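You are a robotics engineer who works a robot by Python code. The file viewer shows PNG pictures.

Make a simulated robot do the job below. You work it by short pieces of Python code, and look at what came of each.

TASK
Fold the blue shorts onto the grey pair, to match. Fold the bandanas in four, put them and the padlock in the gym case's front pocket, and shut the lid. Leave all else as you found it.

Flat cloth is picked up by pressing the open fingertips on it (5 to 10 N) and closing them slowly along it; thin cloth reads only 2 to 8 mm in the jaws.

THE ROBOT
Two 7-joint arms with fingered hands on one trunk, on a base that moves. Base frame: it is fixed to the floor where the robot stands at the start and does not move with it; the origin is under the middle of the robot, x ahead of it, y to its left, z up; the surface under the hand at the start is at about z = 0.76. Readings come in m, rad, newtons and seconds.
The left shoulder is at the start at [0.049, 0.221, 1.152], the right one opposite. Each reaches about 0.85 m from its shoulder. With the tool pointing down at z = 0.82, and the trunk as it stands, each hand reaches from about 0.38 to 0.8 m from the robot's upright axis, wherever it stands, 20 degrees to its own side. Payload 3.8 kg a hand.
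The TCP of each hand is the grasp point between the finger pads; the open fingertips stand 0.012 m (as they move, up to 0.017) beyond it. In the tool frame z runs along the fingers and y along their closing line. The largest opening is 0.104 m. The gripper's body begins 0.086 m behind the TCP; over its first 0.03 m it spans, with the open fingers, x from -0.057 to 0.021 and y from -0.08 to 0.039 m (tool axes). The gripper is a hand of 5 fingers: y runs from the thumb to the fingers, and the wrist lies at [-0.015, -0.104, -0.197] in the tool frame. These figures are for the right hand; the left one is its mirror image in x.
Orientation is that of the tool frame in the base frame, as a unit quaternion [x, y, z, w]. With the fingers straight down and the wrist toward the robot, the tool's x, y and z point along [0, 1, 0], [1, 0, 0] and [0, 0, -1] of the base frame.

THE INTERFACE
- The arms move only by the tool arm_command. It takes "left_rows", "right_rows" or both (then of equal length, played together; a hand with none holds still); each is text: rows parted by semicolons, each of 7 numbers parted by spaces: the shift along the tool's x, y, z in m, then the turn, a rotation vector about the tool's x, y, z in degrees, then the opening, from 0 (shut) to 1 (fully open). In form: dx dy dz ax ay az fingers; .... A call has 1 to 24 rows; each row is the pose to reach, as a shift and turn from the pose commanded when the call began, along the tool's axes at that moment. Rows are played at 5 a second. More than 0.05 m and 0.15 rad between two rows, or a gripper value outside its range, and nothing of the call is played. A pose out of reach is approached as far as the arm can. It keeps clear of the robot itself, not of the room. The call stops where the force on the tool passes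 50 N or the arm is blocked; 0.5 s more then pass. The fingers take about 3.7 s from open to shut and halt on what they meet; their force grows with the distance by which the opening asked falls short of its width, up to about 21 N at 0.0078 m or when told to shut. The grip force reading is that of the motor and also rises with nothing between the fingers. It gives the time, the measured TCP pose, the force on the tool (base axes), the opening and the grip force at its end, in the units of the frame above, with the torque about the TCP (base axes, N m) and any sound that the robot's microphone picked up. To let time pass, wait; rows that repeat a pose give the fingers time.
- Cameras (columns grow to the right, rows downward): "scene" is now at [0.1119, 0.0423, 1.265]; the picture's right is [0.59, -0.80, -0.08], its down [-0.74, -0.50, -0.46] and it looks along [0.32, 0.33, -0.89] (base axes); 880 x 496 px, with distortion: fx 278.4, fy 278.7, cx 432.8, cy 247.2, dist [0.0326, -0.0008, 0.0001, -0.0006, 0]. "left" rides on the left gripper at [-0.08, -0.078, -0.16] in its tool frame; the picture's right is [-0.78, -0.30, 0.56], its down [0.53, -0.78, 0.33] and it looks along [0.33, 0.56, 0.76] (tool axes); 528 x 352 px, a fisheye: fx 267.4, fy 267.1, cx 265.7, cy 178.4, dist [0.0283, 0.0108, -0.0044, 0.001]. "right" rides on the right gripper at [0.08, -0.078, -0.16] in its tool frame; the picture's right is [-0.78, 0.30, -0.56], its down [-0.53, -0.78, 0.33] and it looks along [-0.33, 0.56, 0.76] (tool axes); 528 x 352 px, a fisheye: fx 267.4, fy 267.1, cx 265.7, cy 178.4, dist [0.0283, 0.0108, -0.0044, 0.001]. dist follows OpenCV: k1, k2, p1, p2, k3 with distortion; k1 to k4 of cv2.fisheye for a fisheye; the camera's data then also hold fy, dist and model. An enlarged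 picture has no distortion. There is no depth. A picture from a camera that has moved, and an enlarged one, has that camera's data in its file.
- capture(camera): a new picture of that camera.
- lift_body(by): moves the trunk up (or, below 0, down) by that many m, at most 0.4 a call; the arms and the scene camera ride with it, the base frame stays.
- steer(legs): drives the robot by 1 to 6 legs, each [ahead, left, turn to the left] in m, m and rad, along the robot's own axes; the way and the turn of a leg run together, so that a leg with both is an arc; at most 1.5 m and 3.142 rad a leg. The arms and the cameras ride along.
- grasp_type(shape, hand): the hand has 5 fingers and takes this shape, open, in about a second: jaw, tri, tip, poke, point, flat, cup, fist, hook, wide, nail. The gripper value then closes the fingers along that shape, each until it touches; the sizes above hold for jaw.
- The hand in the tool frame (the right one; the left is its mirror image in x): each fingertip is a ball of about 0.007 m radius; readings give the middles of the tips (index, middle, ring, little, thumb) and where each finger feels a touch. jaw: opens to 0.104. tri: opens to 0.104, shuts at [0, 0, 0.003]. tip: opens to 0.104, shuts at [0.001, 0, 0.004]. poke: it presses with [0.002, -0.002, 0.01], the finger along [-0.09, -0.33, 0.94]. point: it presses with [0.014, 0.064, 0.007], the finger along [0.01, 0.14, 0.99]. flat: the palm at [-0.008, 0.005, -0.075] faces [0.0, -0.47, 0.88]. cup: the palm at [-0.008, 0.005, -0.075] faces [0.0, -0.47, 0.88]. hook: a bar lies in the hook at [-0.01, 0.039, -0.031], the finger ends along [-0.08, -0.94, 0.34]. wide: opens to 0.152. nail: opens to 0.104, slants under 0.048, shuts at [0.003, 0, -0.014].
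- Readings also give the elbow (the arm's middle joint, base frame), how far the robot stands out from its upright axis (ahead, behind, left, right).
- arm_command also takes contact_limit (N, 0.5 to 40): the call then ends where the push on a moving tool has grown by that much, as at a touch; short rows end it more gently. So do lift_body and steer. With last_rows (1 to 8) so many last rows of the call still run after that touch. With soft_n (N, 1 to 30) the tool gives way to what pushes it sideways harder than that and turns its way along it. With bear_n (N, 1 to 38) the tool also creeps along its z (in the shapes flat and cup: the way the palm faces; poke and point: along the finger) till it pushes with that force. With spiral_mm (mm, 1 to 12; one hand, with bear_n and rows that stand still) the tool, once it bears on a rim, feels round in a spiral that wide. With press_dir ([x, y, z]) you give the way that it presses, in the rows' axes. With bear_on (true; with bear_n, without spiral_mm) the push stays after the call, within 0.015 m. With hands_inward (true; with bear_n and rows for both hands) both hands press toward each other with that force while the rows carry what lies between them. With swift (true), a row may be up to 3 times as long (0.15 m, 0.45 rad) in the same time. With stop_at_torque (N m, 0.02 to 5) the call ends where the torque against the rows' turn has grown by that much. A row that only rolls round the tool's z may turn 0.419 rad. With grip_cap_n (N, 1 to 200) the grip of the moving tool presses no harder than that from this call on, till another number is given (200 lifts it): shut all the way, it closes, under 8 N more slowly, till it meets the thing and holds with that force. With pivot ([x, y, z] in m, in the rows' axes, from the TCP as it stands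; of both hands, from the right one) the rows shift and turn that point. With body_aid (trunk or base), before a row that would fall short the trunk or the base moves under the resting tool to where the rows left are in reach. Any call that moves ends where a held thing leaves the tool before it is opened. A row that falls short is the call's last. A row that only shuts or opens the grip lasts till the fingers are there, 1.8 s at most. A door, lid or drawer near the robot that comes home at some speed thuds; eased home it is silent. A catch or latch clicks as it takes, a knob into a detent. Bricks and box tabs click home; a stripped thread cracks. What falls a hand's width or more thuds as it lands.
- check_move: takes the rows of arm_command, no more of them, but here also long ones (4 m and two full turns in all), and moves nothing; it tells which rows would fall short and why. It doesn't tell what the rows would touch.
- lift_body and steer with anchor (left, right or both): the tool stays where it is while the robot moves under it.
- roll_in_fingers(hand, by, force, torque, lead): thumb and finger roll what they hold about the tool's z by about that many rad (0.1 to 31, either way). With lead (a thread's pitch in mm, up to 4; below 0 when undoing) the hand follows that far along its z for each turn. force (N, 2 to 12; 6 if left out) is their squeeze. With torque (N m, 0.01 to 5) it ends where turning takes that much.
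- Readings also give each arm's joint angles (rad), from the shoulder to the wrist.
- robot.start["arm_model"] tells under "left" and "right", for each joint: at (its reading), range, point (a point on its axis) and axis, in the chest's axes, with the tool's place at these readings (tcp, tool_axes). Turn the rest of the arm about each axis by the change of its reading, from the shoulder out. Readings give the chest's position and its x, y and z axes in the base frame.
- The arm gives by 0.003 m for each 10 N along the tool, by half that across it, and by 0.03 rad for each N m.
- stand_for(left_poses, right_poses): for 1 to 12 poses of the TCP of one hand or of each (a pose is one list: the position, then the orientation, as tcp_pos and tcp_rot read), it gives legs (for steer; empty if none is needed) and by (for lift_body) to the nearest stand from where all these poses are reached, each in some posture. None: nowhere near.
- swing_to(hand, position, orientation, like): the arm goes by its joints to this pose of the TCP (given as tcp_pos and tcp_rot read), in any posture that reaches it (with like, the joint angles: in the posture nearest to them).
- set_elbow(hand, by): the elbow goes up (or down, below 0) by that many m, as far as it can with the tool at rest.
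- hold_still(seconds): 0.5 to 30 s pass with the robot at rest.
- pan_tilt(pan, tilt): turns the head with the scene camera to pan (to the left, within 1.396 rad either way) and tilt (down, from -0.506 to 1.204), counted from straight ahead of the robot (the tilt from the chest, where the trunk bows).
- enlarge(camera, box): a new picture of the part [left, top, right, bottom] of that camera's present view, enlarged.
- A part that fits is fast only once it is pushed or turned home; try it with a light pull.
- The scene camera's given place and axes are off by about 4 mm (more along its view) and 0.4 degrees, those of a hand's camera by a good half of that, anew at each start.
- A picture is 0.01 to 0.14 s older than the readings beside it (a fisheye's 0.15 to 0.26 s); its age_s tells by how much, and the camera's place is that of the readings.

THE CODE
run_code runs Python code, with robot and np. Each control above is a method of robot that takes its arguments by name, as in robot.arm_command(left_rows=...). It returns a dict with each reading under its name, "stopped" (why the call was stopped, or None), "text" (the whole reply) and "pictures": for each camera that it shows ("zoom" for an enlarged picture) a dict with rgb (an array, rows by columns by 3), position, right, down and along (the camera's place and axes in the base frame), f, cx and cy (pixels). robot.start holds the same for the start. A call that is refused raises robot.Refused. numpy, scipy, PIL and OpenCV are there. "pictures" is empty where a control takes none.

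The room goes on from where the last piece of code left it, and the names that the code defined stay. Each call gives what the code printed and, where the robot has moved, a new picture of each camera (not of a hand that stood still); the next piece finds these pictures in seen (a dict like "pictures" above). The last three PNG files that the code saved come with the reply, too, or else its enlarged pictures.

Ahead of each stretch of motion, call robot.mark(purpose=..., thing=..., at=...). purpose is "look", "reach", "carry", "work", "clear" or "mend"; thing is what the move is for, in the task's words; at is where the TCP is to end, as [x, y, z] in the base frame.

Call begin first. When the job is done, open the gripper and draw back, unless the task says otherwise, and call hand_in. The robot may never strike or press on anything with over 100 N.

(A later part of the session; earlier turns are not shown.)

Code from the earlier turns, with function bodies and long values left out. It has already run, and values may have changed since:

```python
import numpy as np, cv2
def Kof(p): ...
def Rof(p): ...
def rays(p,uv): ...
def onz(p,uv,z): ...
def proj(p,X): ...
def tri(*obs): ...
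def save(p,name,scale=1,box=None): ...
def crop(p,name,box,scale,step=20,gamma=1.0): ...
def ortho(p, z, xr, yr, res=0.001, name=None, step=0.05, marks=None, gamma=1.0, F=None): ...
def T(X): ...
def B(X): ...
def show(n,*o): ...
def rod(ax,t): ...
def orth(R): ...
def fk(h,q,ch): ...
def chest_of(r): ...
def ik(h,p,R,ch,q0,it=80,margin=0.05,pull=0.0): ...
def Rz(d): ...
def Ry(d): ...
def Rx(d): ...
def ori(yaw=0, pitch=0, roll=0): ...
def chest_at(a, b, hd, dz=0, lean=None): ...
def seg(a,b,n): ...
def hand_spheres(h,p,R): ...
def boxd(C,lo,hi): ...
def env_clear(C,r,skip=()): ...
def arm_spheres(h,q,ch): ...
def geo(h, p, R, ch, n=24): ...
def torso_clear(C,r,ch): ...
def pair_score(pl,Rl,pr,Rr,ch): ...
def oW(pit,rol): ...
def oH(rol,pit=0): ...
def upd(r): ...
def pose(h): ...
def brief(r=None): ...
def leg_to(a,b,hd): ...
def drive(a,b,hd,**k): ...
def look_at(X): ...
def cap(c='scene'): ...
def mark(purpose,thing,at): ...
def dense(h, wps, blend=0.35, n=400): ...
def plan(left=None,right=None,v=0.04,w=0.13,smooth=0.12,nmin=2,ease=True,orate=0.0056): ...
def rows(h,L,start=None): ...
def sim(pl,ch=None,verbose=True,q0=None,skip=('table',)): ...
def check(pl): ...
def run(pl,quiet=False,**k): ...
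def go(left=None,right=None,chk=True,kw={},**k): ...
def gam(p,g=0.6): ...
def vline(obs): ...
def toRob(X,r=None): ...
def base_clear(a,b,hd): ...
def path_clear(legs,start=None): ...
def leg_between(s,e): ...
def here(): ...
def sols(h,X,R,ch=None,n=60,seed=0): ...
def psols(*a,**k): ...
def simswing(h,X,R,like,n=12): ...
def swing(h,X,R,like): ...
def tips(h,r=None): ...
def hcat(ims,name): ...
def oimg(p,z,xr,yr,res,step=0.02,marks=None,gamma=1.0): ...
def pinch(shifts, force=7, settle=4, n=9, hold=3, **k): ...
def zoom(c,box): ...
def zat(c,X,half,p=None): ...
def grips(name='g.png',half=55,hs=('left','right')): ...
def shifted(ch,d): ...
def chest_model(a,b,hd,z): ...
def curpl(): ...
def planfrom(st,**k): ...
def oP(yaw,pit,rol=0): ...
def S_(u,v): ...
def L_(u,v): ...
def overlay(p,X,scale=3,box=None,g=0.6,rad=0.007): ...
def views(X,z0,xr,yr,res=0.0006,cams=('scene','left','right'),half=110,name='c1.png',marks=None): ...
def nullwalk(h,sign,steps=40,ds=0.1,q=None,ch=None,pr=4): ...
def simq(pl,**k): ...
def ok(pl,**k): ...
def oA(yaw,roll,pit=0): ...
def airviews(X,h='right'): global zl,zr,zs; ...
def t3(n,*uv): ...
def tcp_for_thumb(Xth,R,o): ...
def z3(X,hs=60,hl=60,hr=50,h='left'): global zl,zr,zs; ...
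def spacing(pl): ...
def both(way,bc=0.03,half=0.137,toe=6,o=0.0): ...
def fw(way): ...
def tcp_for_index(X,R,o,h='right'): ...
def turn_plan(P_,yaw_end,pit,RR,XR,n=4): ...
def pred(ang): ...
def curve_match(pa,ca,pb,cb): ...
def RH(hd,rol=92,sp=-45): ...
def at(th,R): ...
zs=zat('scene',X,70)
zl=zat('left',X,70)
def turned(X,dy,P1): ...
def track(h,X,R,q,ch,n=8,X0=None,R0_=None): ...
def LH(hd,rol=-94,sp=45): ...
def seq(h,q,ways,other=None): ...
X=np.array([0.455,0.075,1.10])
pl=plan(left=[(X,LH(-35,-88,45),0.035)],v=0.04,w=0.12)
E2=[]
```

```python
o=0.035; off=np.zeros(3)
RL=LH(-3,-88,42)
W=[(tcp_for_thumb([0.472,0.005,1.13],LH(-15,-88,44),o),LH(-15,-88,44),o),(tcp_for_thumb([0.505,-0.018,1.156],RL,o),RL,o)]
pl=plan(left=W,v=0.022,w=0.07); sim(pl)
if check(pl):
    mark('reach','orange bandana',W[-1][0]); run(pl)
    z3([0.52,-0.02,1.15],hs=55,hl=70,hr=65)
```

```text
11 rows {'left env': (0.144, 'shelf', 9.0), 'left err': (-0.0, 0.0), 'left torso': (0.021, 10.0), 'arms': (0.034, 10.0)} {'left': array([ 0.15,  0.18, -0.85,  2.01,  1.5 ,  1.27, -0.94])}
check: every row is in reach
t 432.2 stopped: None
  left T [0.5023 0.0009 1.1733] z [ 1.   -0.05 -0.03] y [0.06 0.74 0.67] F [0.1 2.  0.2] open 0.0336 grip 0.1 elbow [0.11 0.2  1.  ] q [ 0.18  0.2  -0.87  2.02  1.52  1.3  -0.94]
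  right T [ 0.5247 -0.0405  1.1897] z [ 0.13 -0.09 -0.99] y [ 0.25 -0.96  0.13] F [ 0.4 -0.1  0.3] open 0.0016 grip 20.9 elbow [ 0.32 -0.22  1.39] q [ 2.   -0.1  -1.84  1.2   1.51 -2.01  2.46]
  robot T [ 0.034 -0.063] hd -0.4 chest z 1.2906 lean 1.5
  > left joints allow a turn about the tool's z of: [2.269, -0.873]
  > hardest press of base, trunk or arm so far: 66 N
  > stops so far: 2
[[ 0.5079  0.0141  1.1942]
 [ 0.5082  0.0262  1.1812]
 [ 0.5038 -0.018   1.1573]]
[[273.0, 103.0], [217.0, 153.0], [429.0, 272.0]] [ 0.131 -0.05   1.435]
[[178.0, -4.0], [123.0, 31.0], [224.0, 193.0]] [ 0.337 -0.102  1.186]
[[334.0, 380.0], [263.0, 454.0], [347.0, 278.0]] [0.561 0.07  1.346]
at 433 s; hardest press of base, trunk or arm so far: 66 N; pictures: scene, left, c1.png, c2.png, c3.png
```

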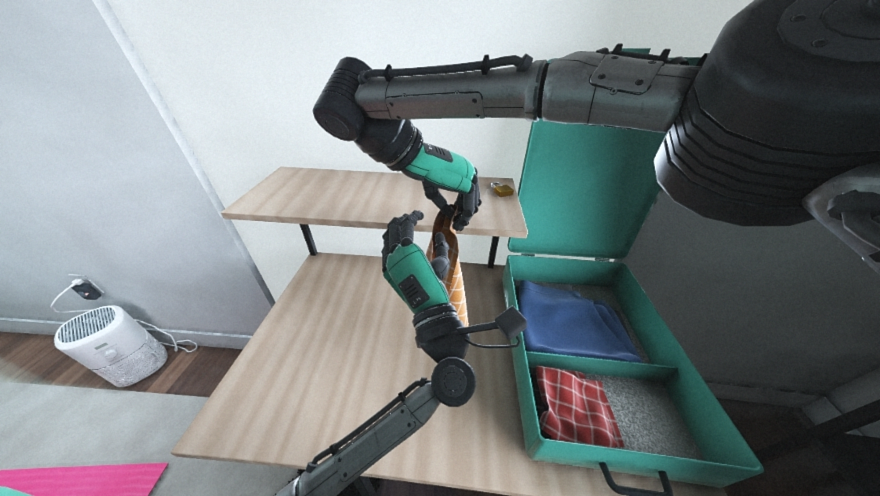

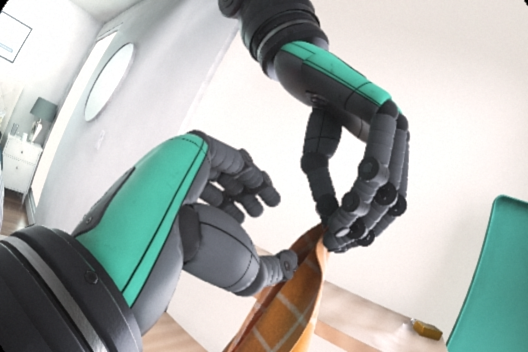

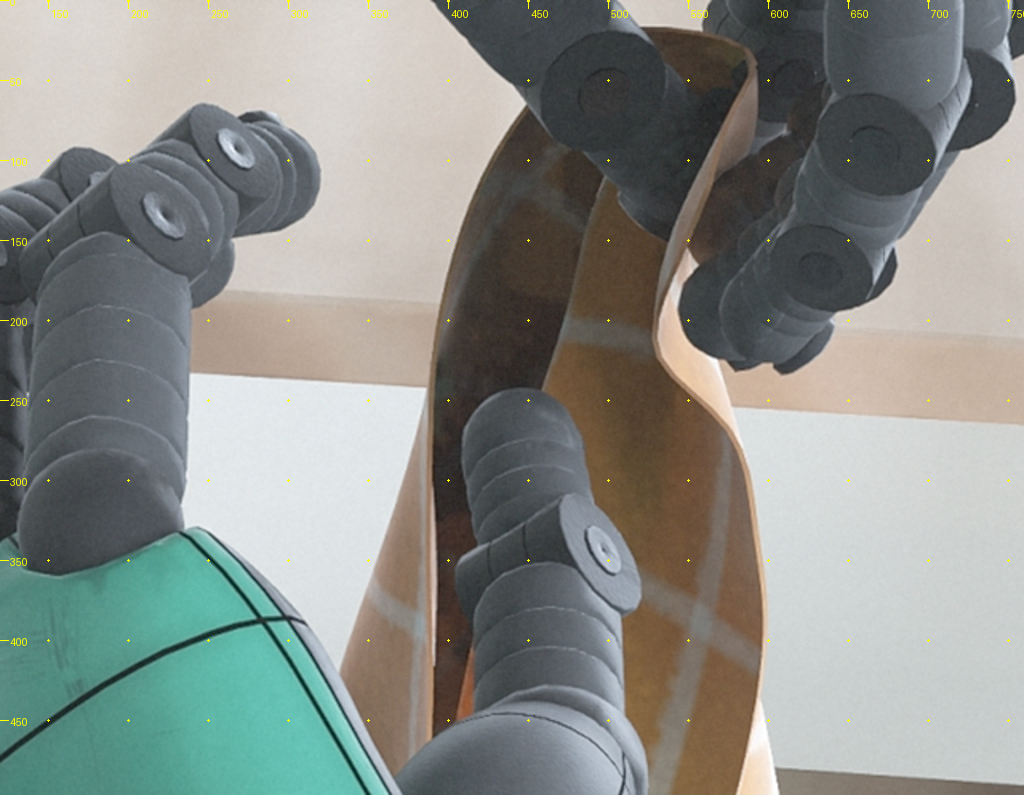

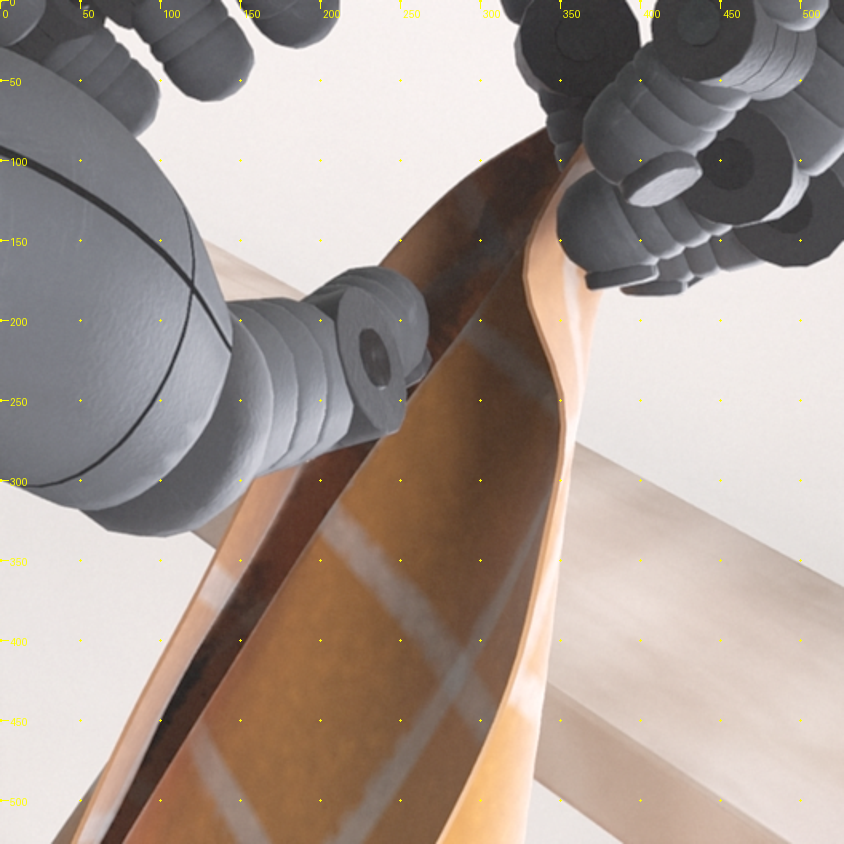

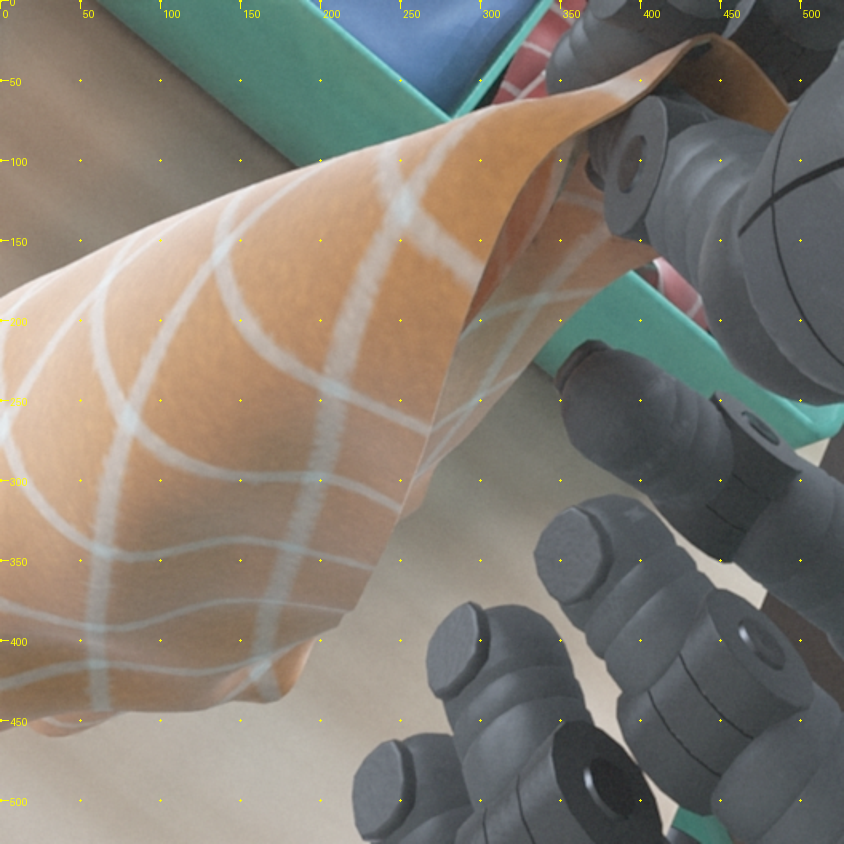

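```python
W=[(tcp_for_thumb([0.522,-0.0158,1.157],RL,o),RL,o),(tcp_for_thumb([0.547,-0.0135,1.154],RL,o),RL,o)]
pl=plan(left=W,v=0.009,w=0.07); sim(pl)
if check(pl):
    mark('reach','orange bandana',W[-1][0]); run(pl)
    z3([0.53,-0.015,1.14],hs=60,hl=70,hr=75)
```

```text
7 rows {'left env': (0.106, 'shelf', 6.0), 'left err': (-0.0002, 2.0), 'left torso': (0.028, 0.0), 'arms': (0.024, 6.0)} {'left': array([ 0.26,  0.18, -0.82,  1.9 ,  1.58,  1.25, -0.9 ])}
check: every row is in reach
t 434.3 stopped: None
  left T [0.5451 0.0046 1.1705] z [ 1.   -0.05 -0.03] y [0.06 0.74 0.67] F [0.  1.6 0.2] open 0.0336 grip 0.0 elbow [0.15 0.2  1.02] q [ 0.3   0.21 -0.86  1.9   1.62  1.3  -0.89]
  right T [ 0.5246 -0.0408  1.1896] z [ 0.14 -0.09 -0.99] y [ 0.25 -0.96  0.12] F [ 0.3 -0.2  0.5] open 0.0016 grip 20.8 elbow [ 0.32 -0.22  1.39] q [ 2.   -0.1  -1.84  1.2   1.51 -2.01  2.46]
  robot T [ 0.034 -0.063] hd -0.4 chest z 1.2905 lean 1.5
  > left joints allow a turn about the tool's z of: [2.443, -1.047]
  > hardest press of base, trunk or arm so far: 66 N
  > stops so far: 2
[[ 0.5507  0.0179  1.1914]
 [ 0.551   0.0299  1.1784]
 [ 0.5467 -0.0143  1.1545]]
[[313.0, 17.0], [266.0, 61.0], [446.0, 164.0]] [ 0.131 -0.05   1.435]
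[[283.0, -32.0], [228.0, 3.0], [328.0, 165.0]] [ 0.38  -0.098  1.184]
[[210.0, 231.0], [151.0, 295.0], [266.0, 173.0]] [0.56  0.07  1.346]
at 435 s; hardest press of base, trunk or arm so far: 66 N; pictures: scene, left, c1.png, c2.png, c3.png
```

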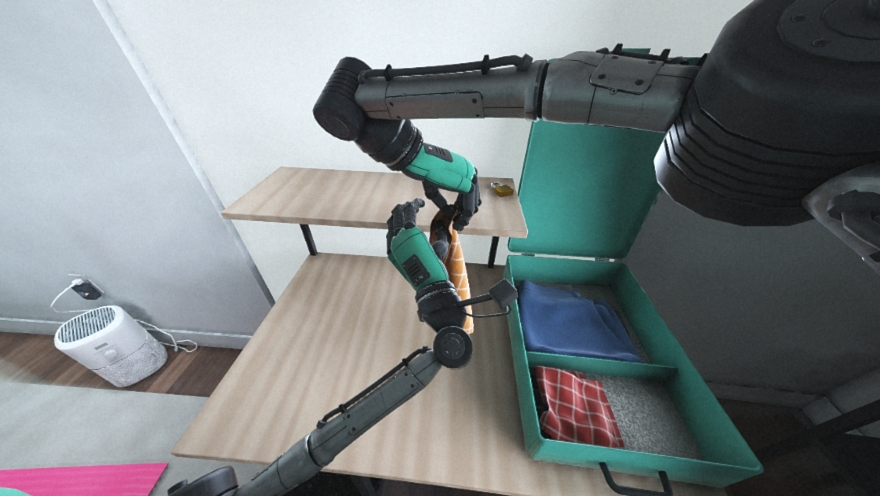

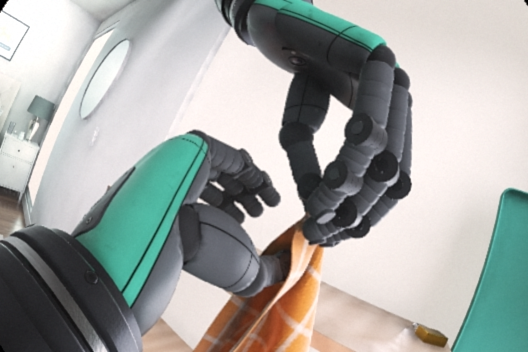

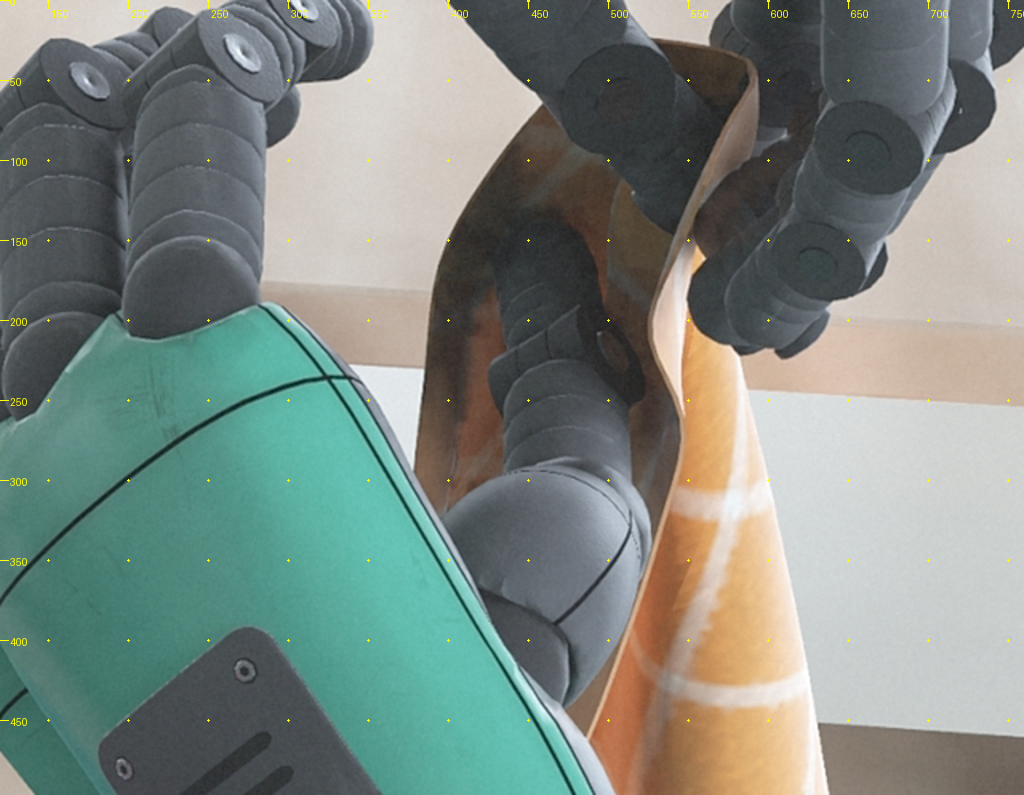

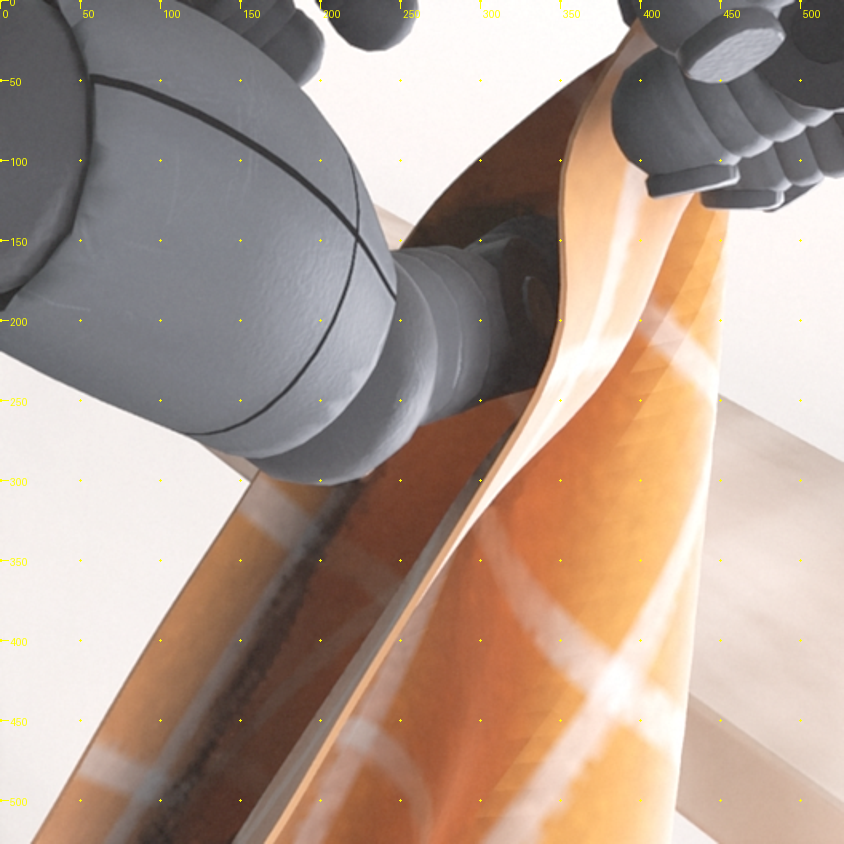

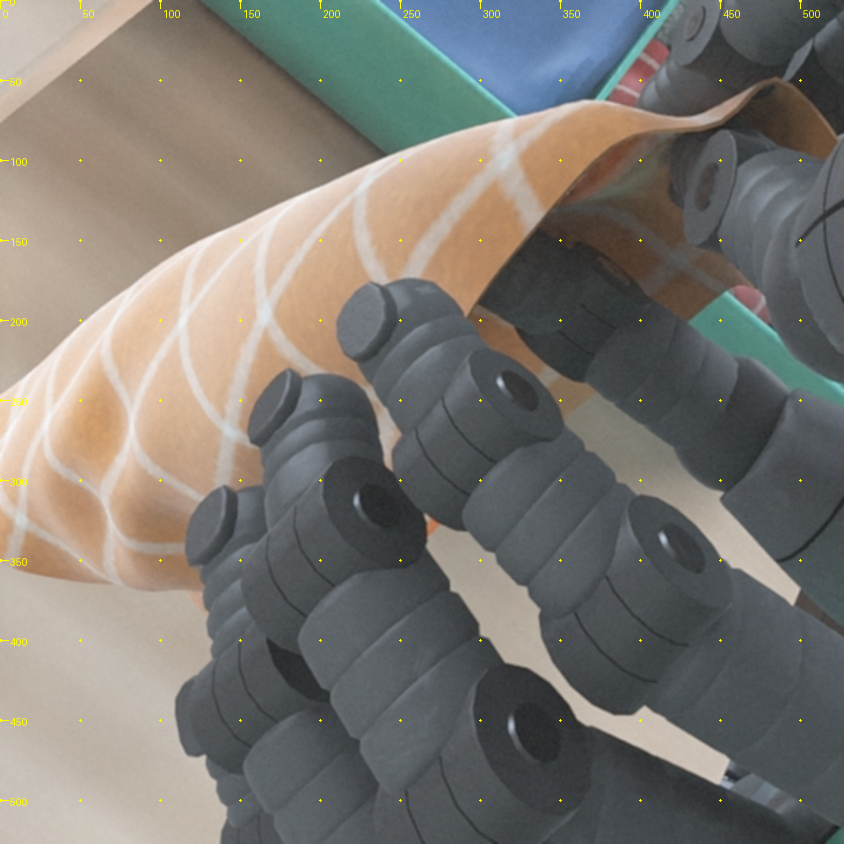

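```python
RLb=LH(-8,-88,38)
W=[(tcp_for_thumb([0.546,-0.002,1.115],RL,o),RL,o),(tcp_for_thumb([0.538,0.018,1.055],RLb,o),RLb,o)]
pl=plan(left=W,v=0.013,w=0.07); sim(pl)
if check(pl):
    mark('reach','orange bandana',W[-1][0]); run(pl)
    z3([0.53,0.015,1.05],hs=90,hl=110,hr=75)
```

```text
11 rows {'left env': (0.088, 'shelf', 5.0), 'left err': (-0.0002, 2.0), 'left torso': (0.057, 0.0), 'arms': (0.026, 0.0)} {'left': array([ 0.2 ,  0.36, -0.88,  1.79,  1.58,  1.29, -0.52])}
check: every row is in reach
t 439.1 stopped: None
  left T [0.5371 0.0383 1.0709] z [ 0.99 -0.14 -0.03] y [0.13 0.78 0.62] F [-0.1  1.5  0.5] open 0.0336 grip 0.1 elbow [0.12 0.24 1.01] q [ 0.19  0.36 -0.88  1.79  1.58  1.29 -0.52]
  right T [ 0.5247 -0.041   1.1896] z [ 0.14 -0.09 -0.99] y [ 0.25 -0.96  0.12] F [ 0.2 -0.1  0.5] open 0.0016 grip 20.7 elbow [ 0.32 -0.22  1.39] q [ 2.   -0.1  -1.84  1.2   1.51 -2.01  2.46]
  robot T [ 0.034 -0.063] hd -0.4 chest z 1.2902 lean 1.5
  > left joints allow a turn about the tool's z of: [5.76, -1.745]
  > hardest press of base, trunk or arm so far: 66 N
  > stops so far: 2
[[0.544  0.0524 1.0908]
 [0.5452 0.0635 1.077 ]
 [0.5369 0.0183 1.0563]]
[[353.0, 146.0], [329.0, 169.0], [438.0, 228.0]] [ 0.131 -0.049  1.435]
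[[235.0, 111.0], [201.0, 133.0], [263.0, 234.0]] [ 0.364 -0.05   1.092]
[[214.0, 331.0], [175.0, 368.0], [296.0, 251.0]] [0.56  0.07  1.346]
at 440 s; hardest press of base, trunk or arm so far: 66 N; pictures: scene, left, c1.png, c2.png, c3.png
```

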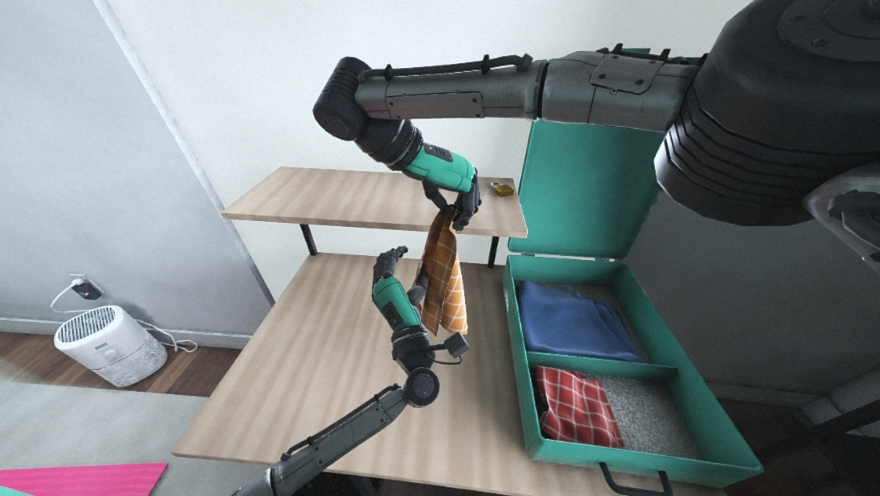

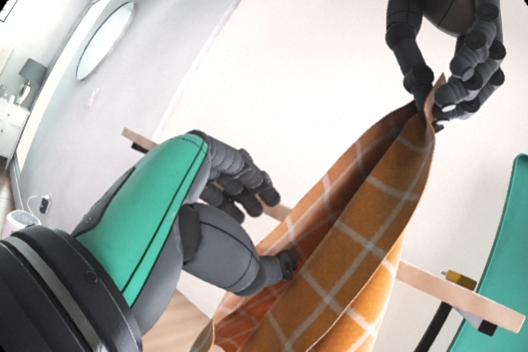

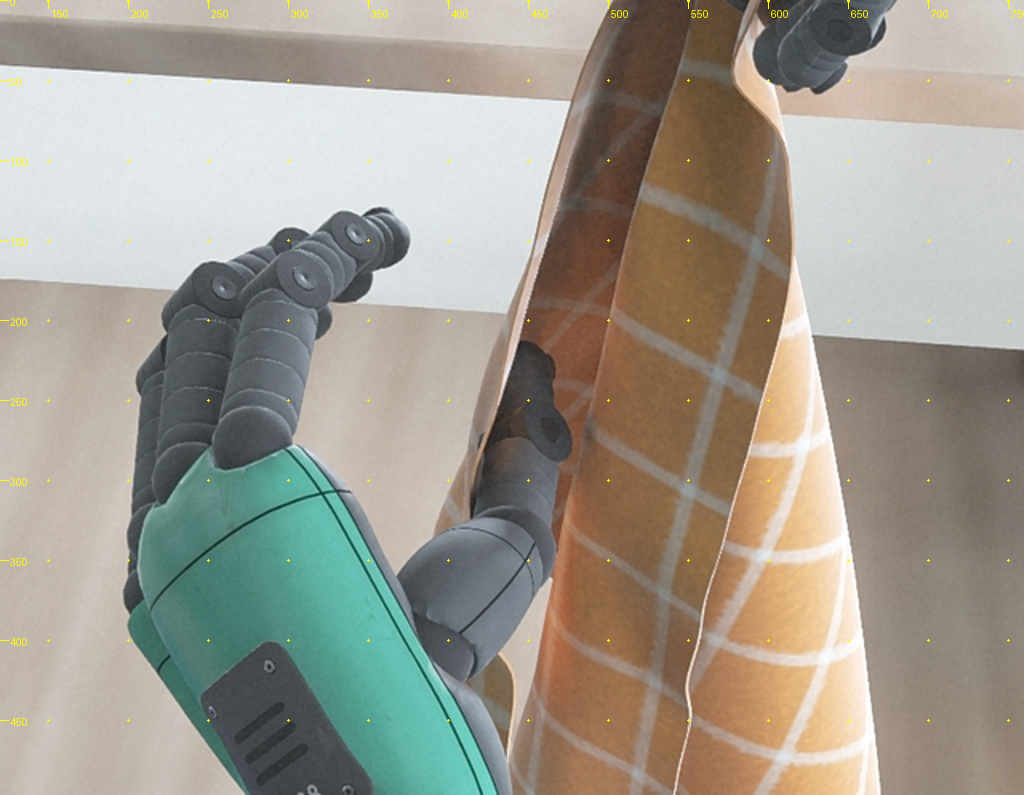

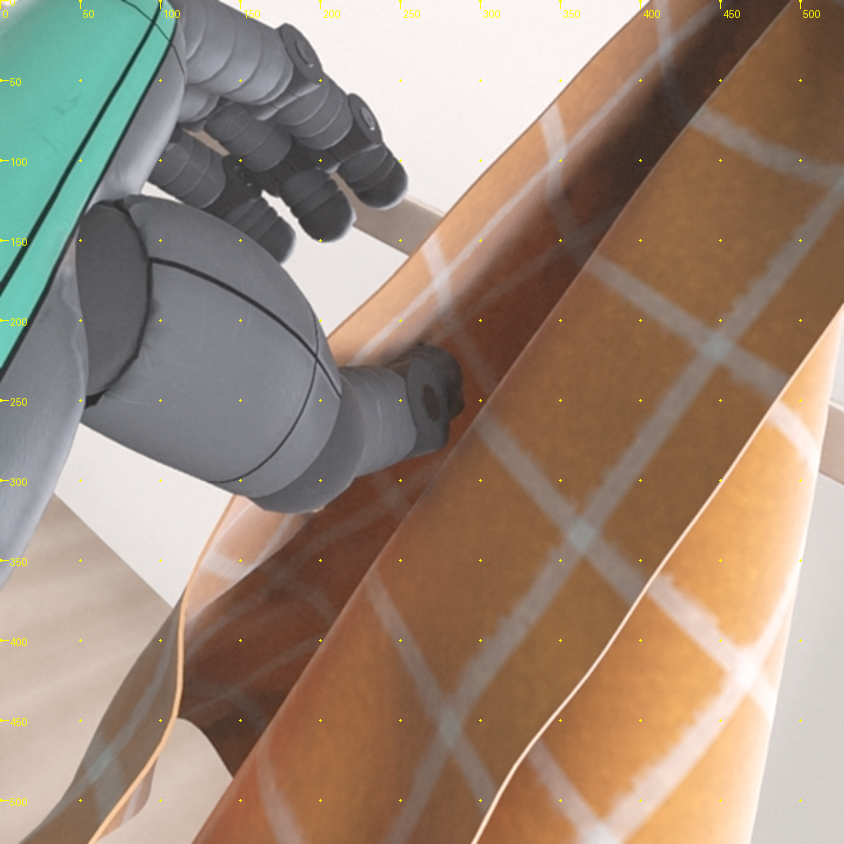

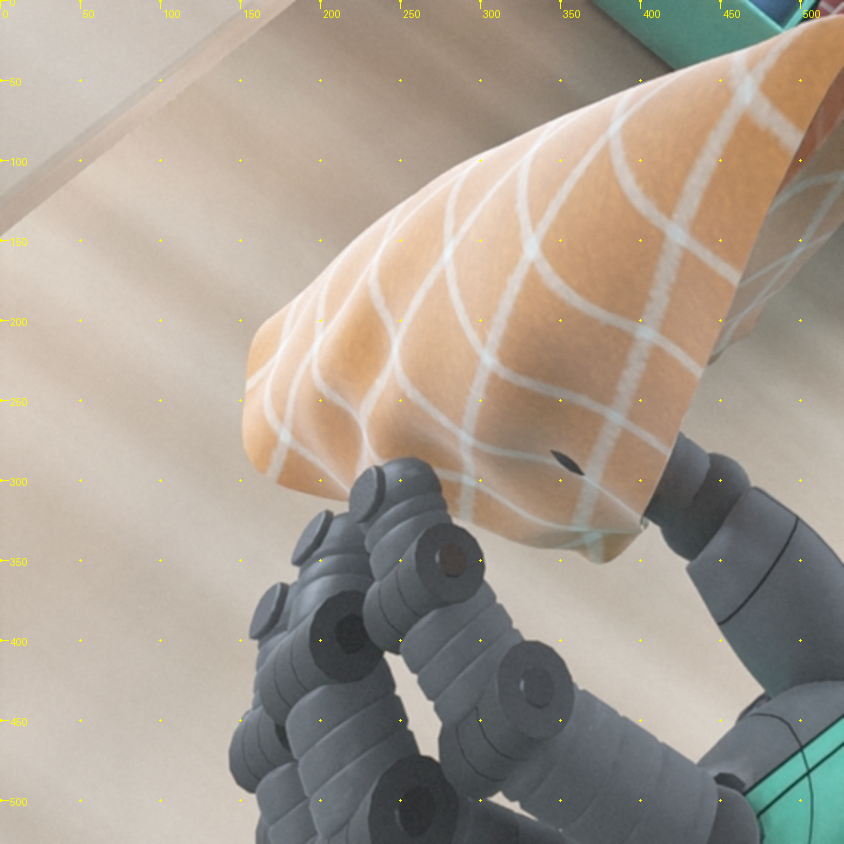

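```python
t3('e5',(458,140),(341,69),(440,234)); t3('e6',None,(266,150),(419,281))
t3('l1_5',None,(346,103),(403,206)); t3('l1_6',None,(276,175),(384,257))
print('edge curve from left cam, assuming b = 0.02 plane / matched with scene')
curve_match(zl,[(147,310),(124,352),(113,400),(108,452),(85,495),(58,526)],zs,[(432,408),(438,420),(440,440),(438,470),(440,495)])
print(tips('left'))
p2=zat('left',[0.51,0.015,1.0],120); crop(p2,'c2.png',(0,0,528,p2['rgb'].shape[0]),1.6,step=50,gamma=0.7)
p1=zat('scene',[0.51,0.015,0.98],70); crop(p1,'c1.png',(120,0,760,497),1.6,step=50,gamma=0.7)
```

```text
e5 [0.5117 0.0048 1.1194] [0.0036, 0.0044, 0.0037]
e6 [0.4979 0.0096 1.085 ] [0.0023, 0.0023]
l1_5 [0.5218 0.0017 1.108 ] [0.0029, 0.0029]
l1_6 [0.5119 0.0095 1.0789] [0.0025, 0.0025]
edge curve from left cam, assuming b = 0.02 plane / matched with scene
(147, 310) [432. 408.] [0.4553 0.0062 1.046 ] 0.0041
(124, 352) [432. 408.] [0.4642 0.0098 1.0329] 0.0018
(113, 400) [432. 408.] [0.4769 0.0131 1.0161] 0.0005
(108, 452) [433. 411.] [0.4917 0.0157 0.9957] 0.0
(85, 495) [440. 437.] [0.4825 0.0119 0.9909] 0.0
(58, 526) [439. 457.] [0.4757 0.0115 0.9867] 0.0001
[[0.544  0.0524 1.0908]
 [0.5452 0.0635 1.077 ]
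 [0.5421 0.0743 1.0647]
 [0.5318 0.0876 1.0541]
 [0.5369 0.0183 1.0563]]
at 440 s; hardest press of base, trunk or arm so far: 66 N; pictures: c2.png, c1.png
```

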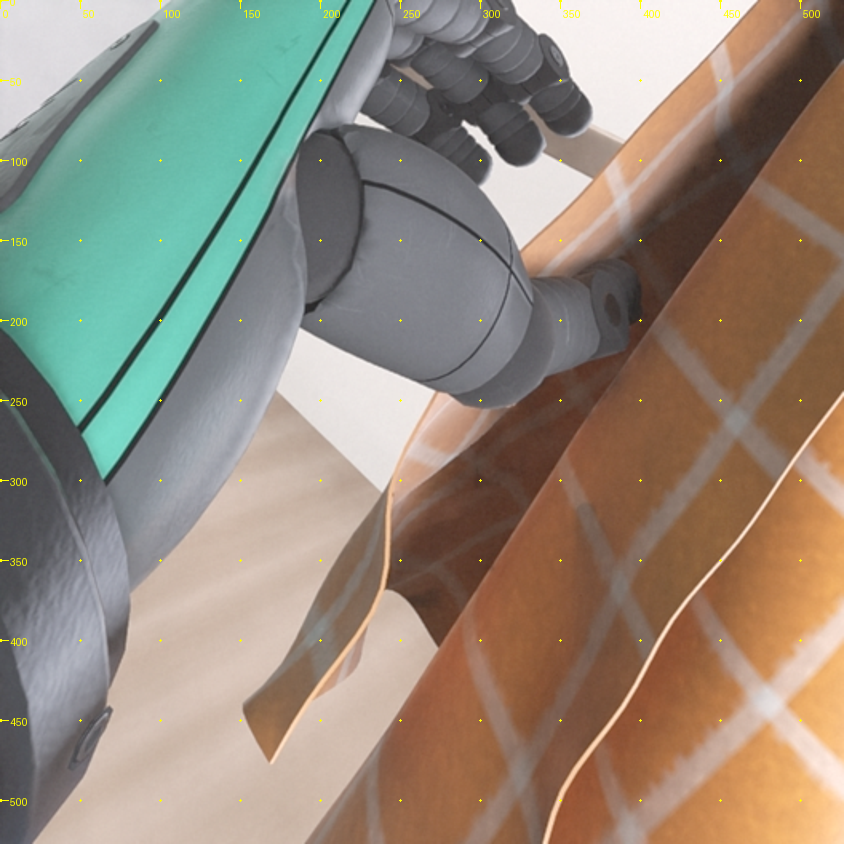

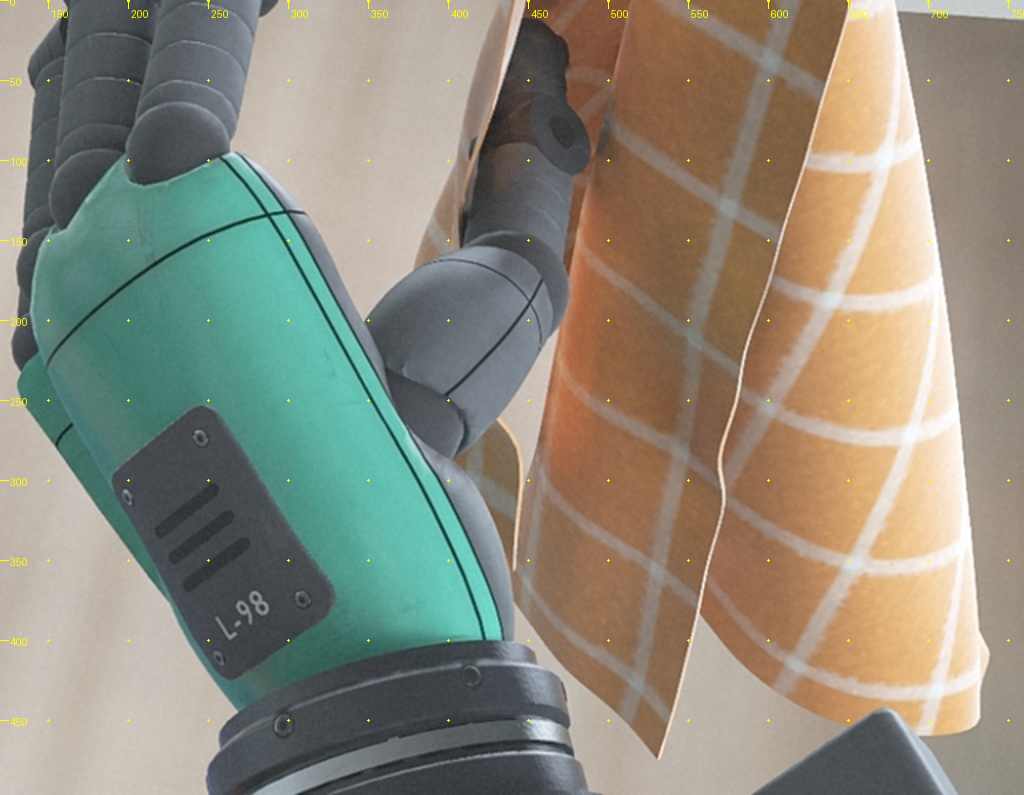

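```python
RLc=LH(-6,-88,33)
W=[(tcp_for_thumb([0.526,0.026,1.028],RLb,o),RLb,o),(tcp_for_thumb([0.513,0.032,1.005],RLc,o),RLc,o)]
pl=plan(left=W,v=0.011,w=0.07); sim(pl)
if check(pl):
    mark('reach','orange bandana',W[-1][0]); run(pl)
    z3([0.505,0.03,1.005],hs=70,hl=100,hr=55)
```

```text
8 rows {'left env': (0.091, 'shelf', 0.0), 'left err': (-0.0002, 2.0), 'left torso': (0.048, 6.0), 'arms': (0.127, 0.0)} {'left': array([ 0.12,  0.36, -0.9 ,  1.71,  1.54,  1.38, -0.35])}
check: every row is in reach
t 442.2 stopped: None
  left T [0.5115 0.0538 1.0188] z [ 0.99 -0.11 -0.04] y [0.11 0.83 0.55] F [-0.   1.6  0.4] open 0.0336 grip 0.1 elbow [0.1  0.24 1.01] q [ 0.12  0.37 -0.9   1.72  1.55  1.38 -0.36]
  right T [ 0.5246 -0.0407  1.1897] z [ 0.14 -0.09 -0.99] y [ 0.25 -0.96  0.12] F [ 0.2 -0.1  0.4] open 0.0016 grip 20.9 elbow [ 0.32 -0.22  1.39] q [ 2.   -0.1  -1.84  1.2   1.51 -2.02  2.46]
  robot T [ 0.034 -0.063] hd -0.4 chest z 1.29 lean 1.5
  > left joints allow a turn about the tool's z of: [2.618, -2.094]
  > hardest press of base, trunk or arm so far: 66 N
  > stops so far: 2
[[0.5182 0.0697 1.0373]
 [0.5188 0.0796 1.0227]
 [0.5119 0.0326 1.0059]]
[[321.0, 146.0], [295.0, 175.0], [438.0, 237.0]] [ 0.131 -0.05   1.434]
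[[226.0, 93.0], [188.0, 118.0], [258.0, 230.0]] [ 0.342 -0.038  1.049]
[[160.0, 435.0], [119.0, 473.0], [269.0, 298.0]] [0.56  0.07  1.346]
at 443 s; hardest press of base, trunk or arm so far: 66 N; pictures: scene, left, c1.png, c2.png, c3.png
```

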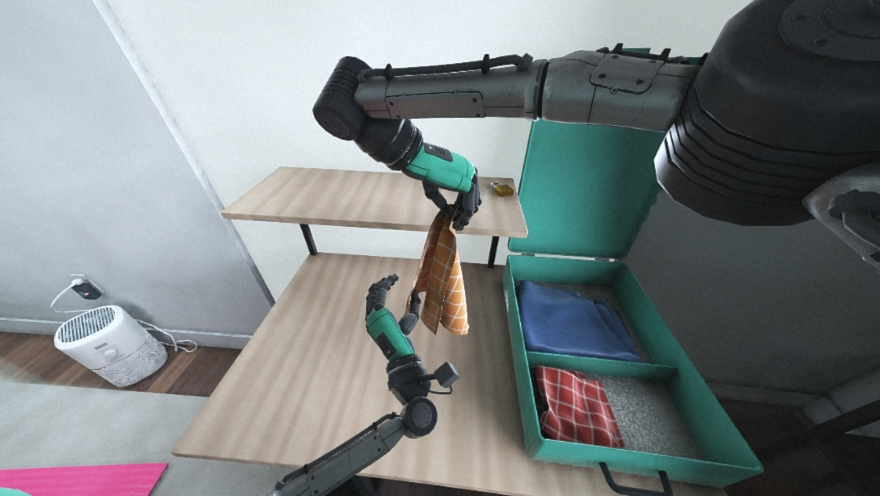

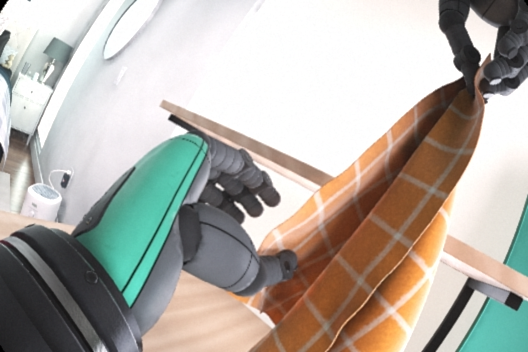

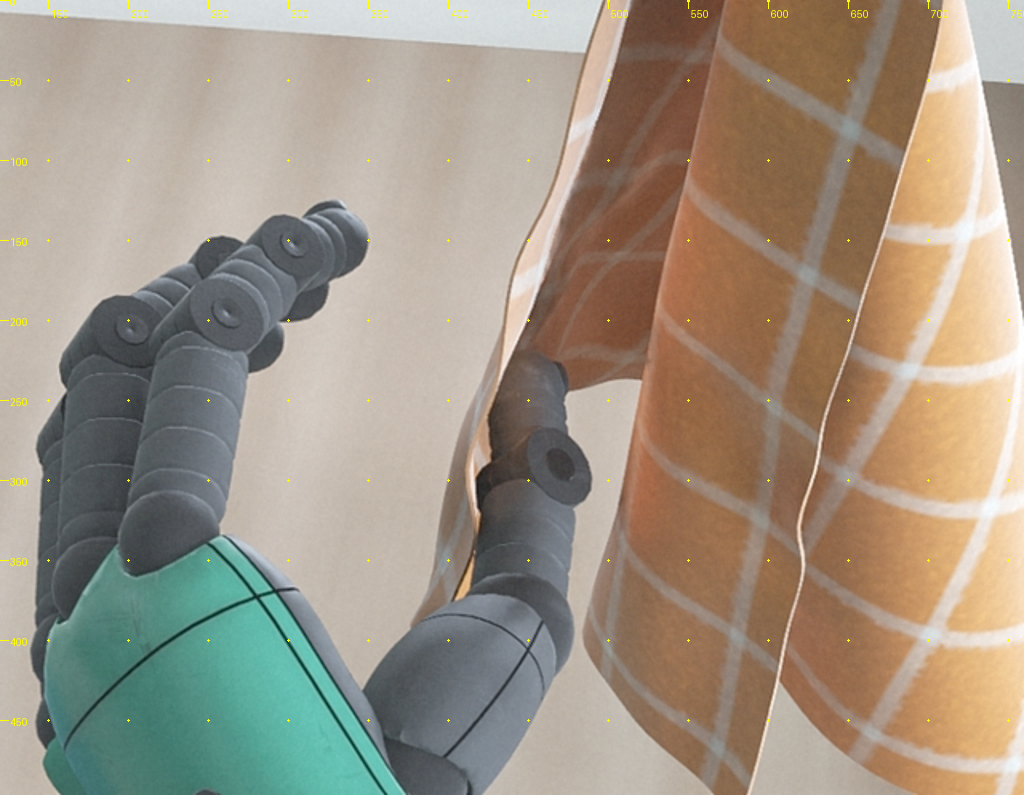

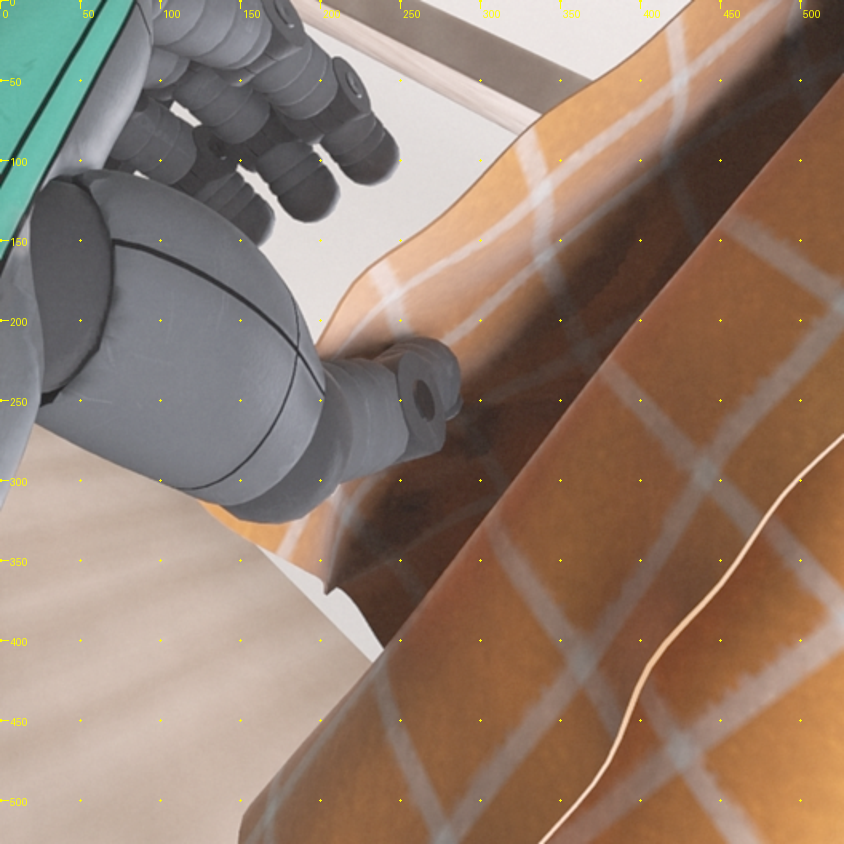

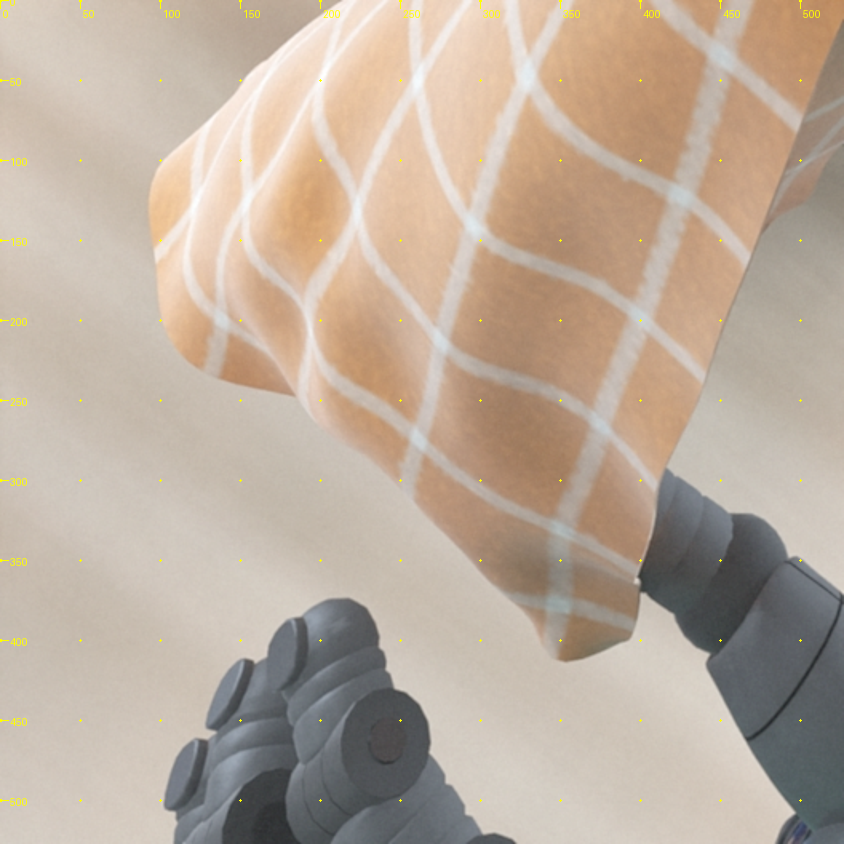

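```python
t3('e6',(476,88),(422,15),(438,237)); t3('e7',(440,185),(327,77),(410,303)); t3('e8',None,(235,163),(398,362))
t3('l1_7',None,(338,119),(375,266)); t3('l1_8',None,(245,188),(350,331)); t3('l2_7',None,(341,161),(276,216))
t3('l1 hem',None,(178,346),(345,408)); t3('corner',None,(120,308),(395,398))
print(tips('left'))
```

```text
e6 [0.4982 0.0134 1.0853] [0.0022, 0.0016, 0.0027]
e7 [0.4869 0.0236 1.057 ] [0.0019, 0.0014, 0.0032]
e8 [0.4732 0.0291 1.0263] [0.0011, 0.0011]
l1_7 [0.4986 0.0193 1.0482] [0.002, 0.002]
l1_8 [0.4882 0.03   1.0195] [0.0017, 0.0017]
l2_7 [0.5275 0.0227 1.0365] [0.0021, 0.0021]
l1 hem [0.4721 0.0308 0.9799] [0.0096, 0.0096]
corner [0.4575 0.0308 0.9862] [0.0002, 0.0002]
[[0.5182 0.0697 1.0373]
 [0.5188 0.0796 1.0227]
 [0.5152 0.0893 1.0095]
 [0.5042 0.1013 0.998 ]
 [0.5119 0.0326 1.0059]]
at 443 s; hardest press of base, trunk or arm so far: 66 N; pictures: none, as the robot has not moved
```

```python
RLd=LH(-6,-76,30)
W=[(tcp_for_thumb([0.489,0.033,1.009],RLd,o),RLd,o)]
pl=plan(left=W,v=0.008,w=0.06); sim(pl)
if check(pl):
    mark('reach','orange bandana',W[-1][0]); run(pl)
    z3([0.485,0.03,1.005],hs=55,hl=100,hr=45)
```

```text
5 rows {'left env': (0.13, 'shelf', 0.0), 'left err': (-0.0001, 0.0), 'left torso': (0.03, 4.0), 'arms': (0.158, 4.0)} {'left': array([ 0.03,  0.38, -0.86,  1.95,  1.73,  1.36, -0.62])}
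check: every row is in reach
t 443.8 stopped: None
  left T [0.49   0.0538 1.0217] z [ 0.97 -0.1  -0.24] y [0.21 0.85 0.49] F [0.2 1.6 0.4] open 0.0336 grip 0.1 elbow [0.07 0.25 1.01] q [ 0.02  0.38 -0.86  1.94  1.72  1.36 -0.62]
  right T [ 0.5246 -0.0407  1.1897] z [ 0.14 -0.09 -0.99] y [ 0.25 -0.96  0.12] F [0.2 0.  0.4] open 0.0016 grip 20.8 elbow [ 0.32 -0.22  1.39] q [ 2.   -0.1  -1.84  1.2   1.51 -2.02  2.46]
  robot T [ 0.034 -0.063] hd -0.4 chest z 1.29 lean 1.5
  > left joints allow a turn about the tool's z of: [2.443, -1.222]
  > hardest press of base, trunk or arm so far: 66 N
  > stops so far: 2
[[0.5    0.0703 1.038 ]
 [0.4974 0.0798 1.0233]
 [0.488  0.0322 1.0096]]
[[286.0, 101.0], [252.0, 147.0], [439.0, 228.0]] [ 0.131 -0.05   1.434]
[[228.0, 88.0], [189.0, 112.0], [259.0, 225.0]] [ 0.332 -0.038  1.089]
[[120.0, 510.0], [81.0, 566.0], [271.0, 336.0]] [0.56  0.07  1.346]
at 445 s; hardest press of base, trunk or arm so far: 66 N; pictures: scene, left, c1.png, c2.png, c3.png
```

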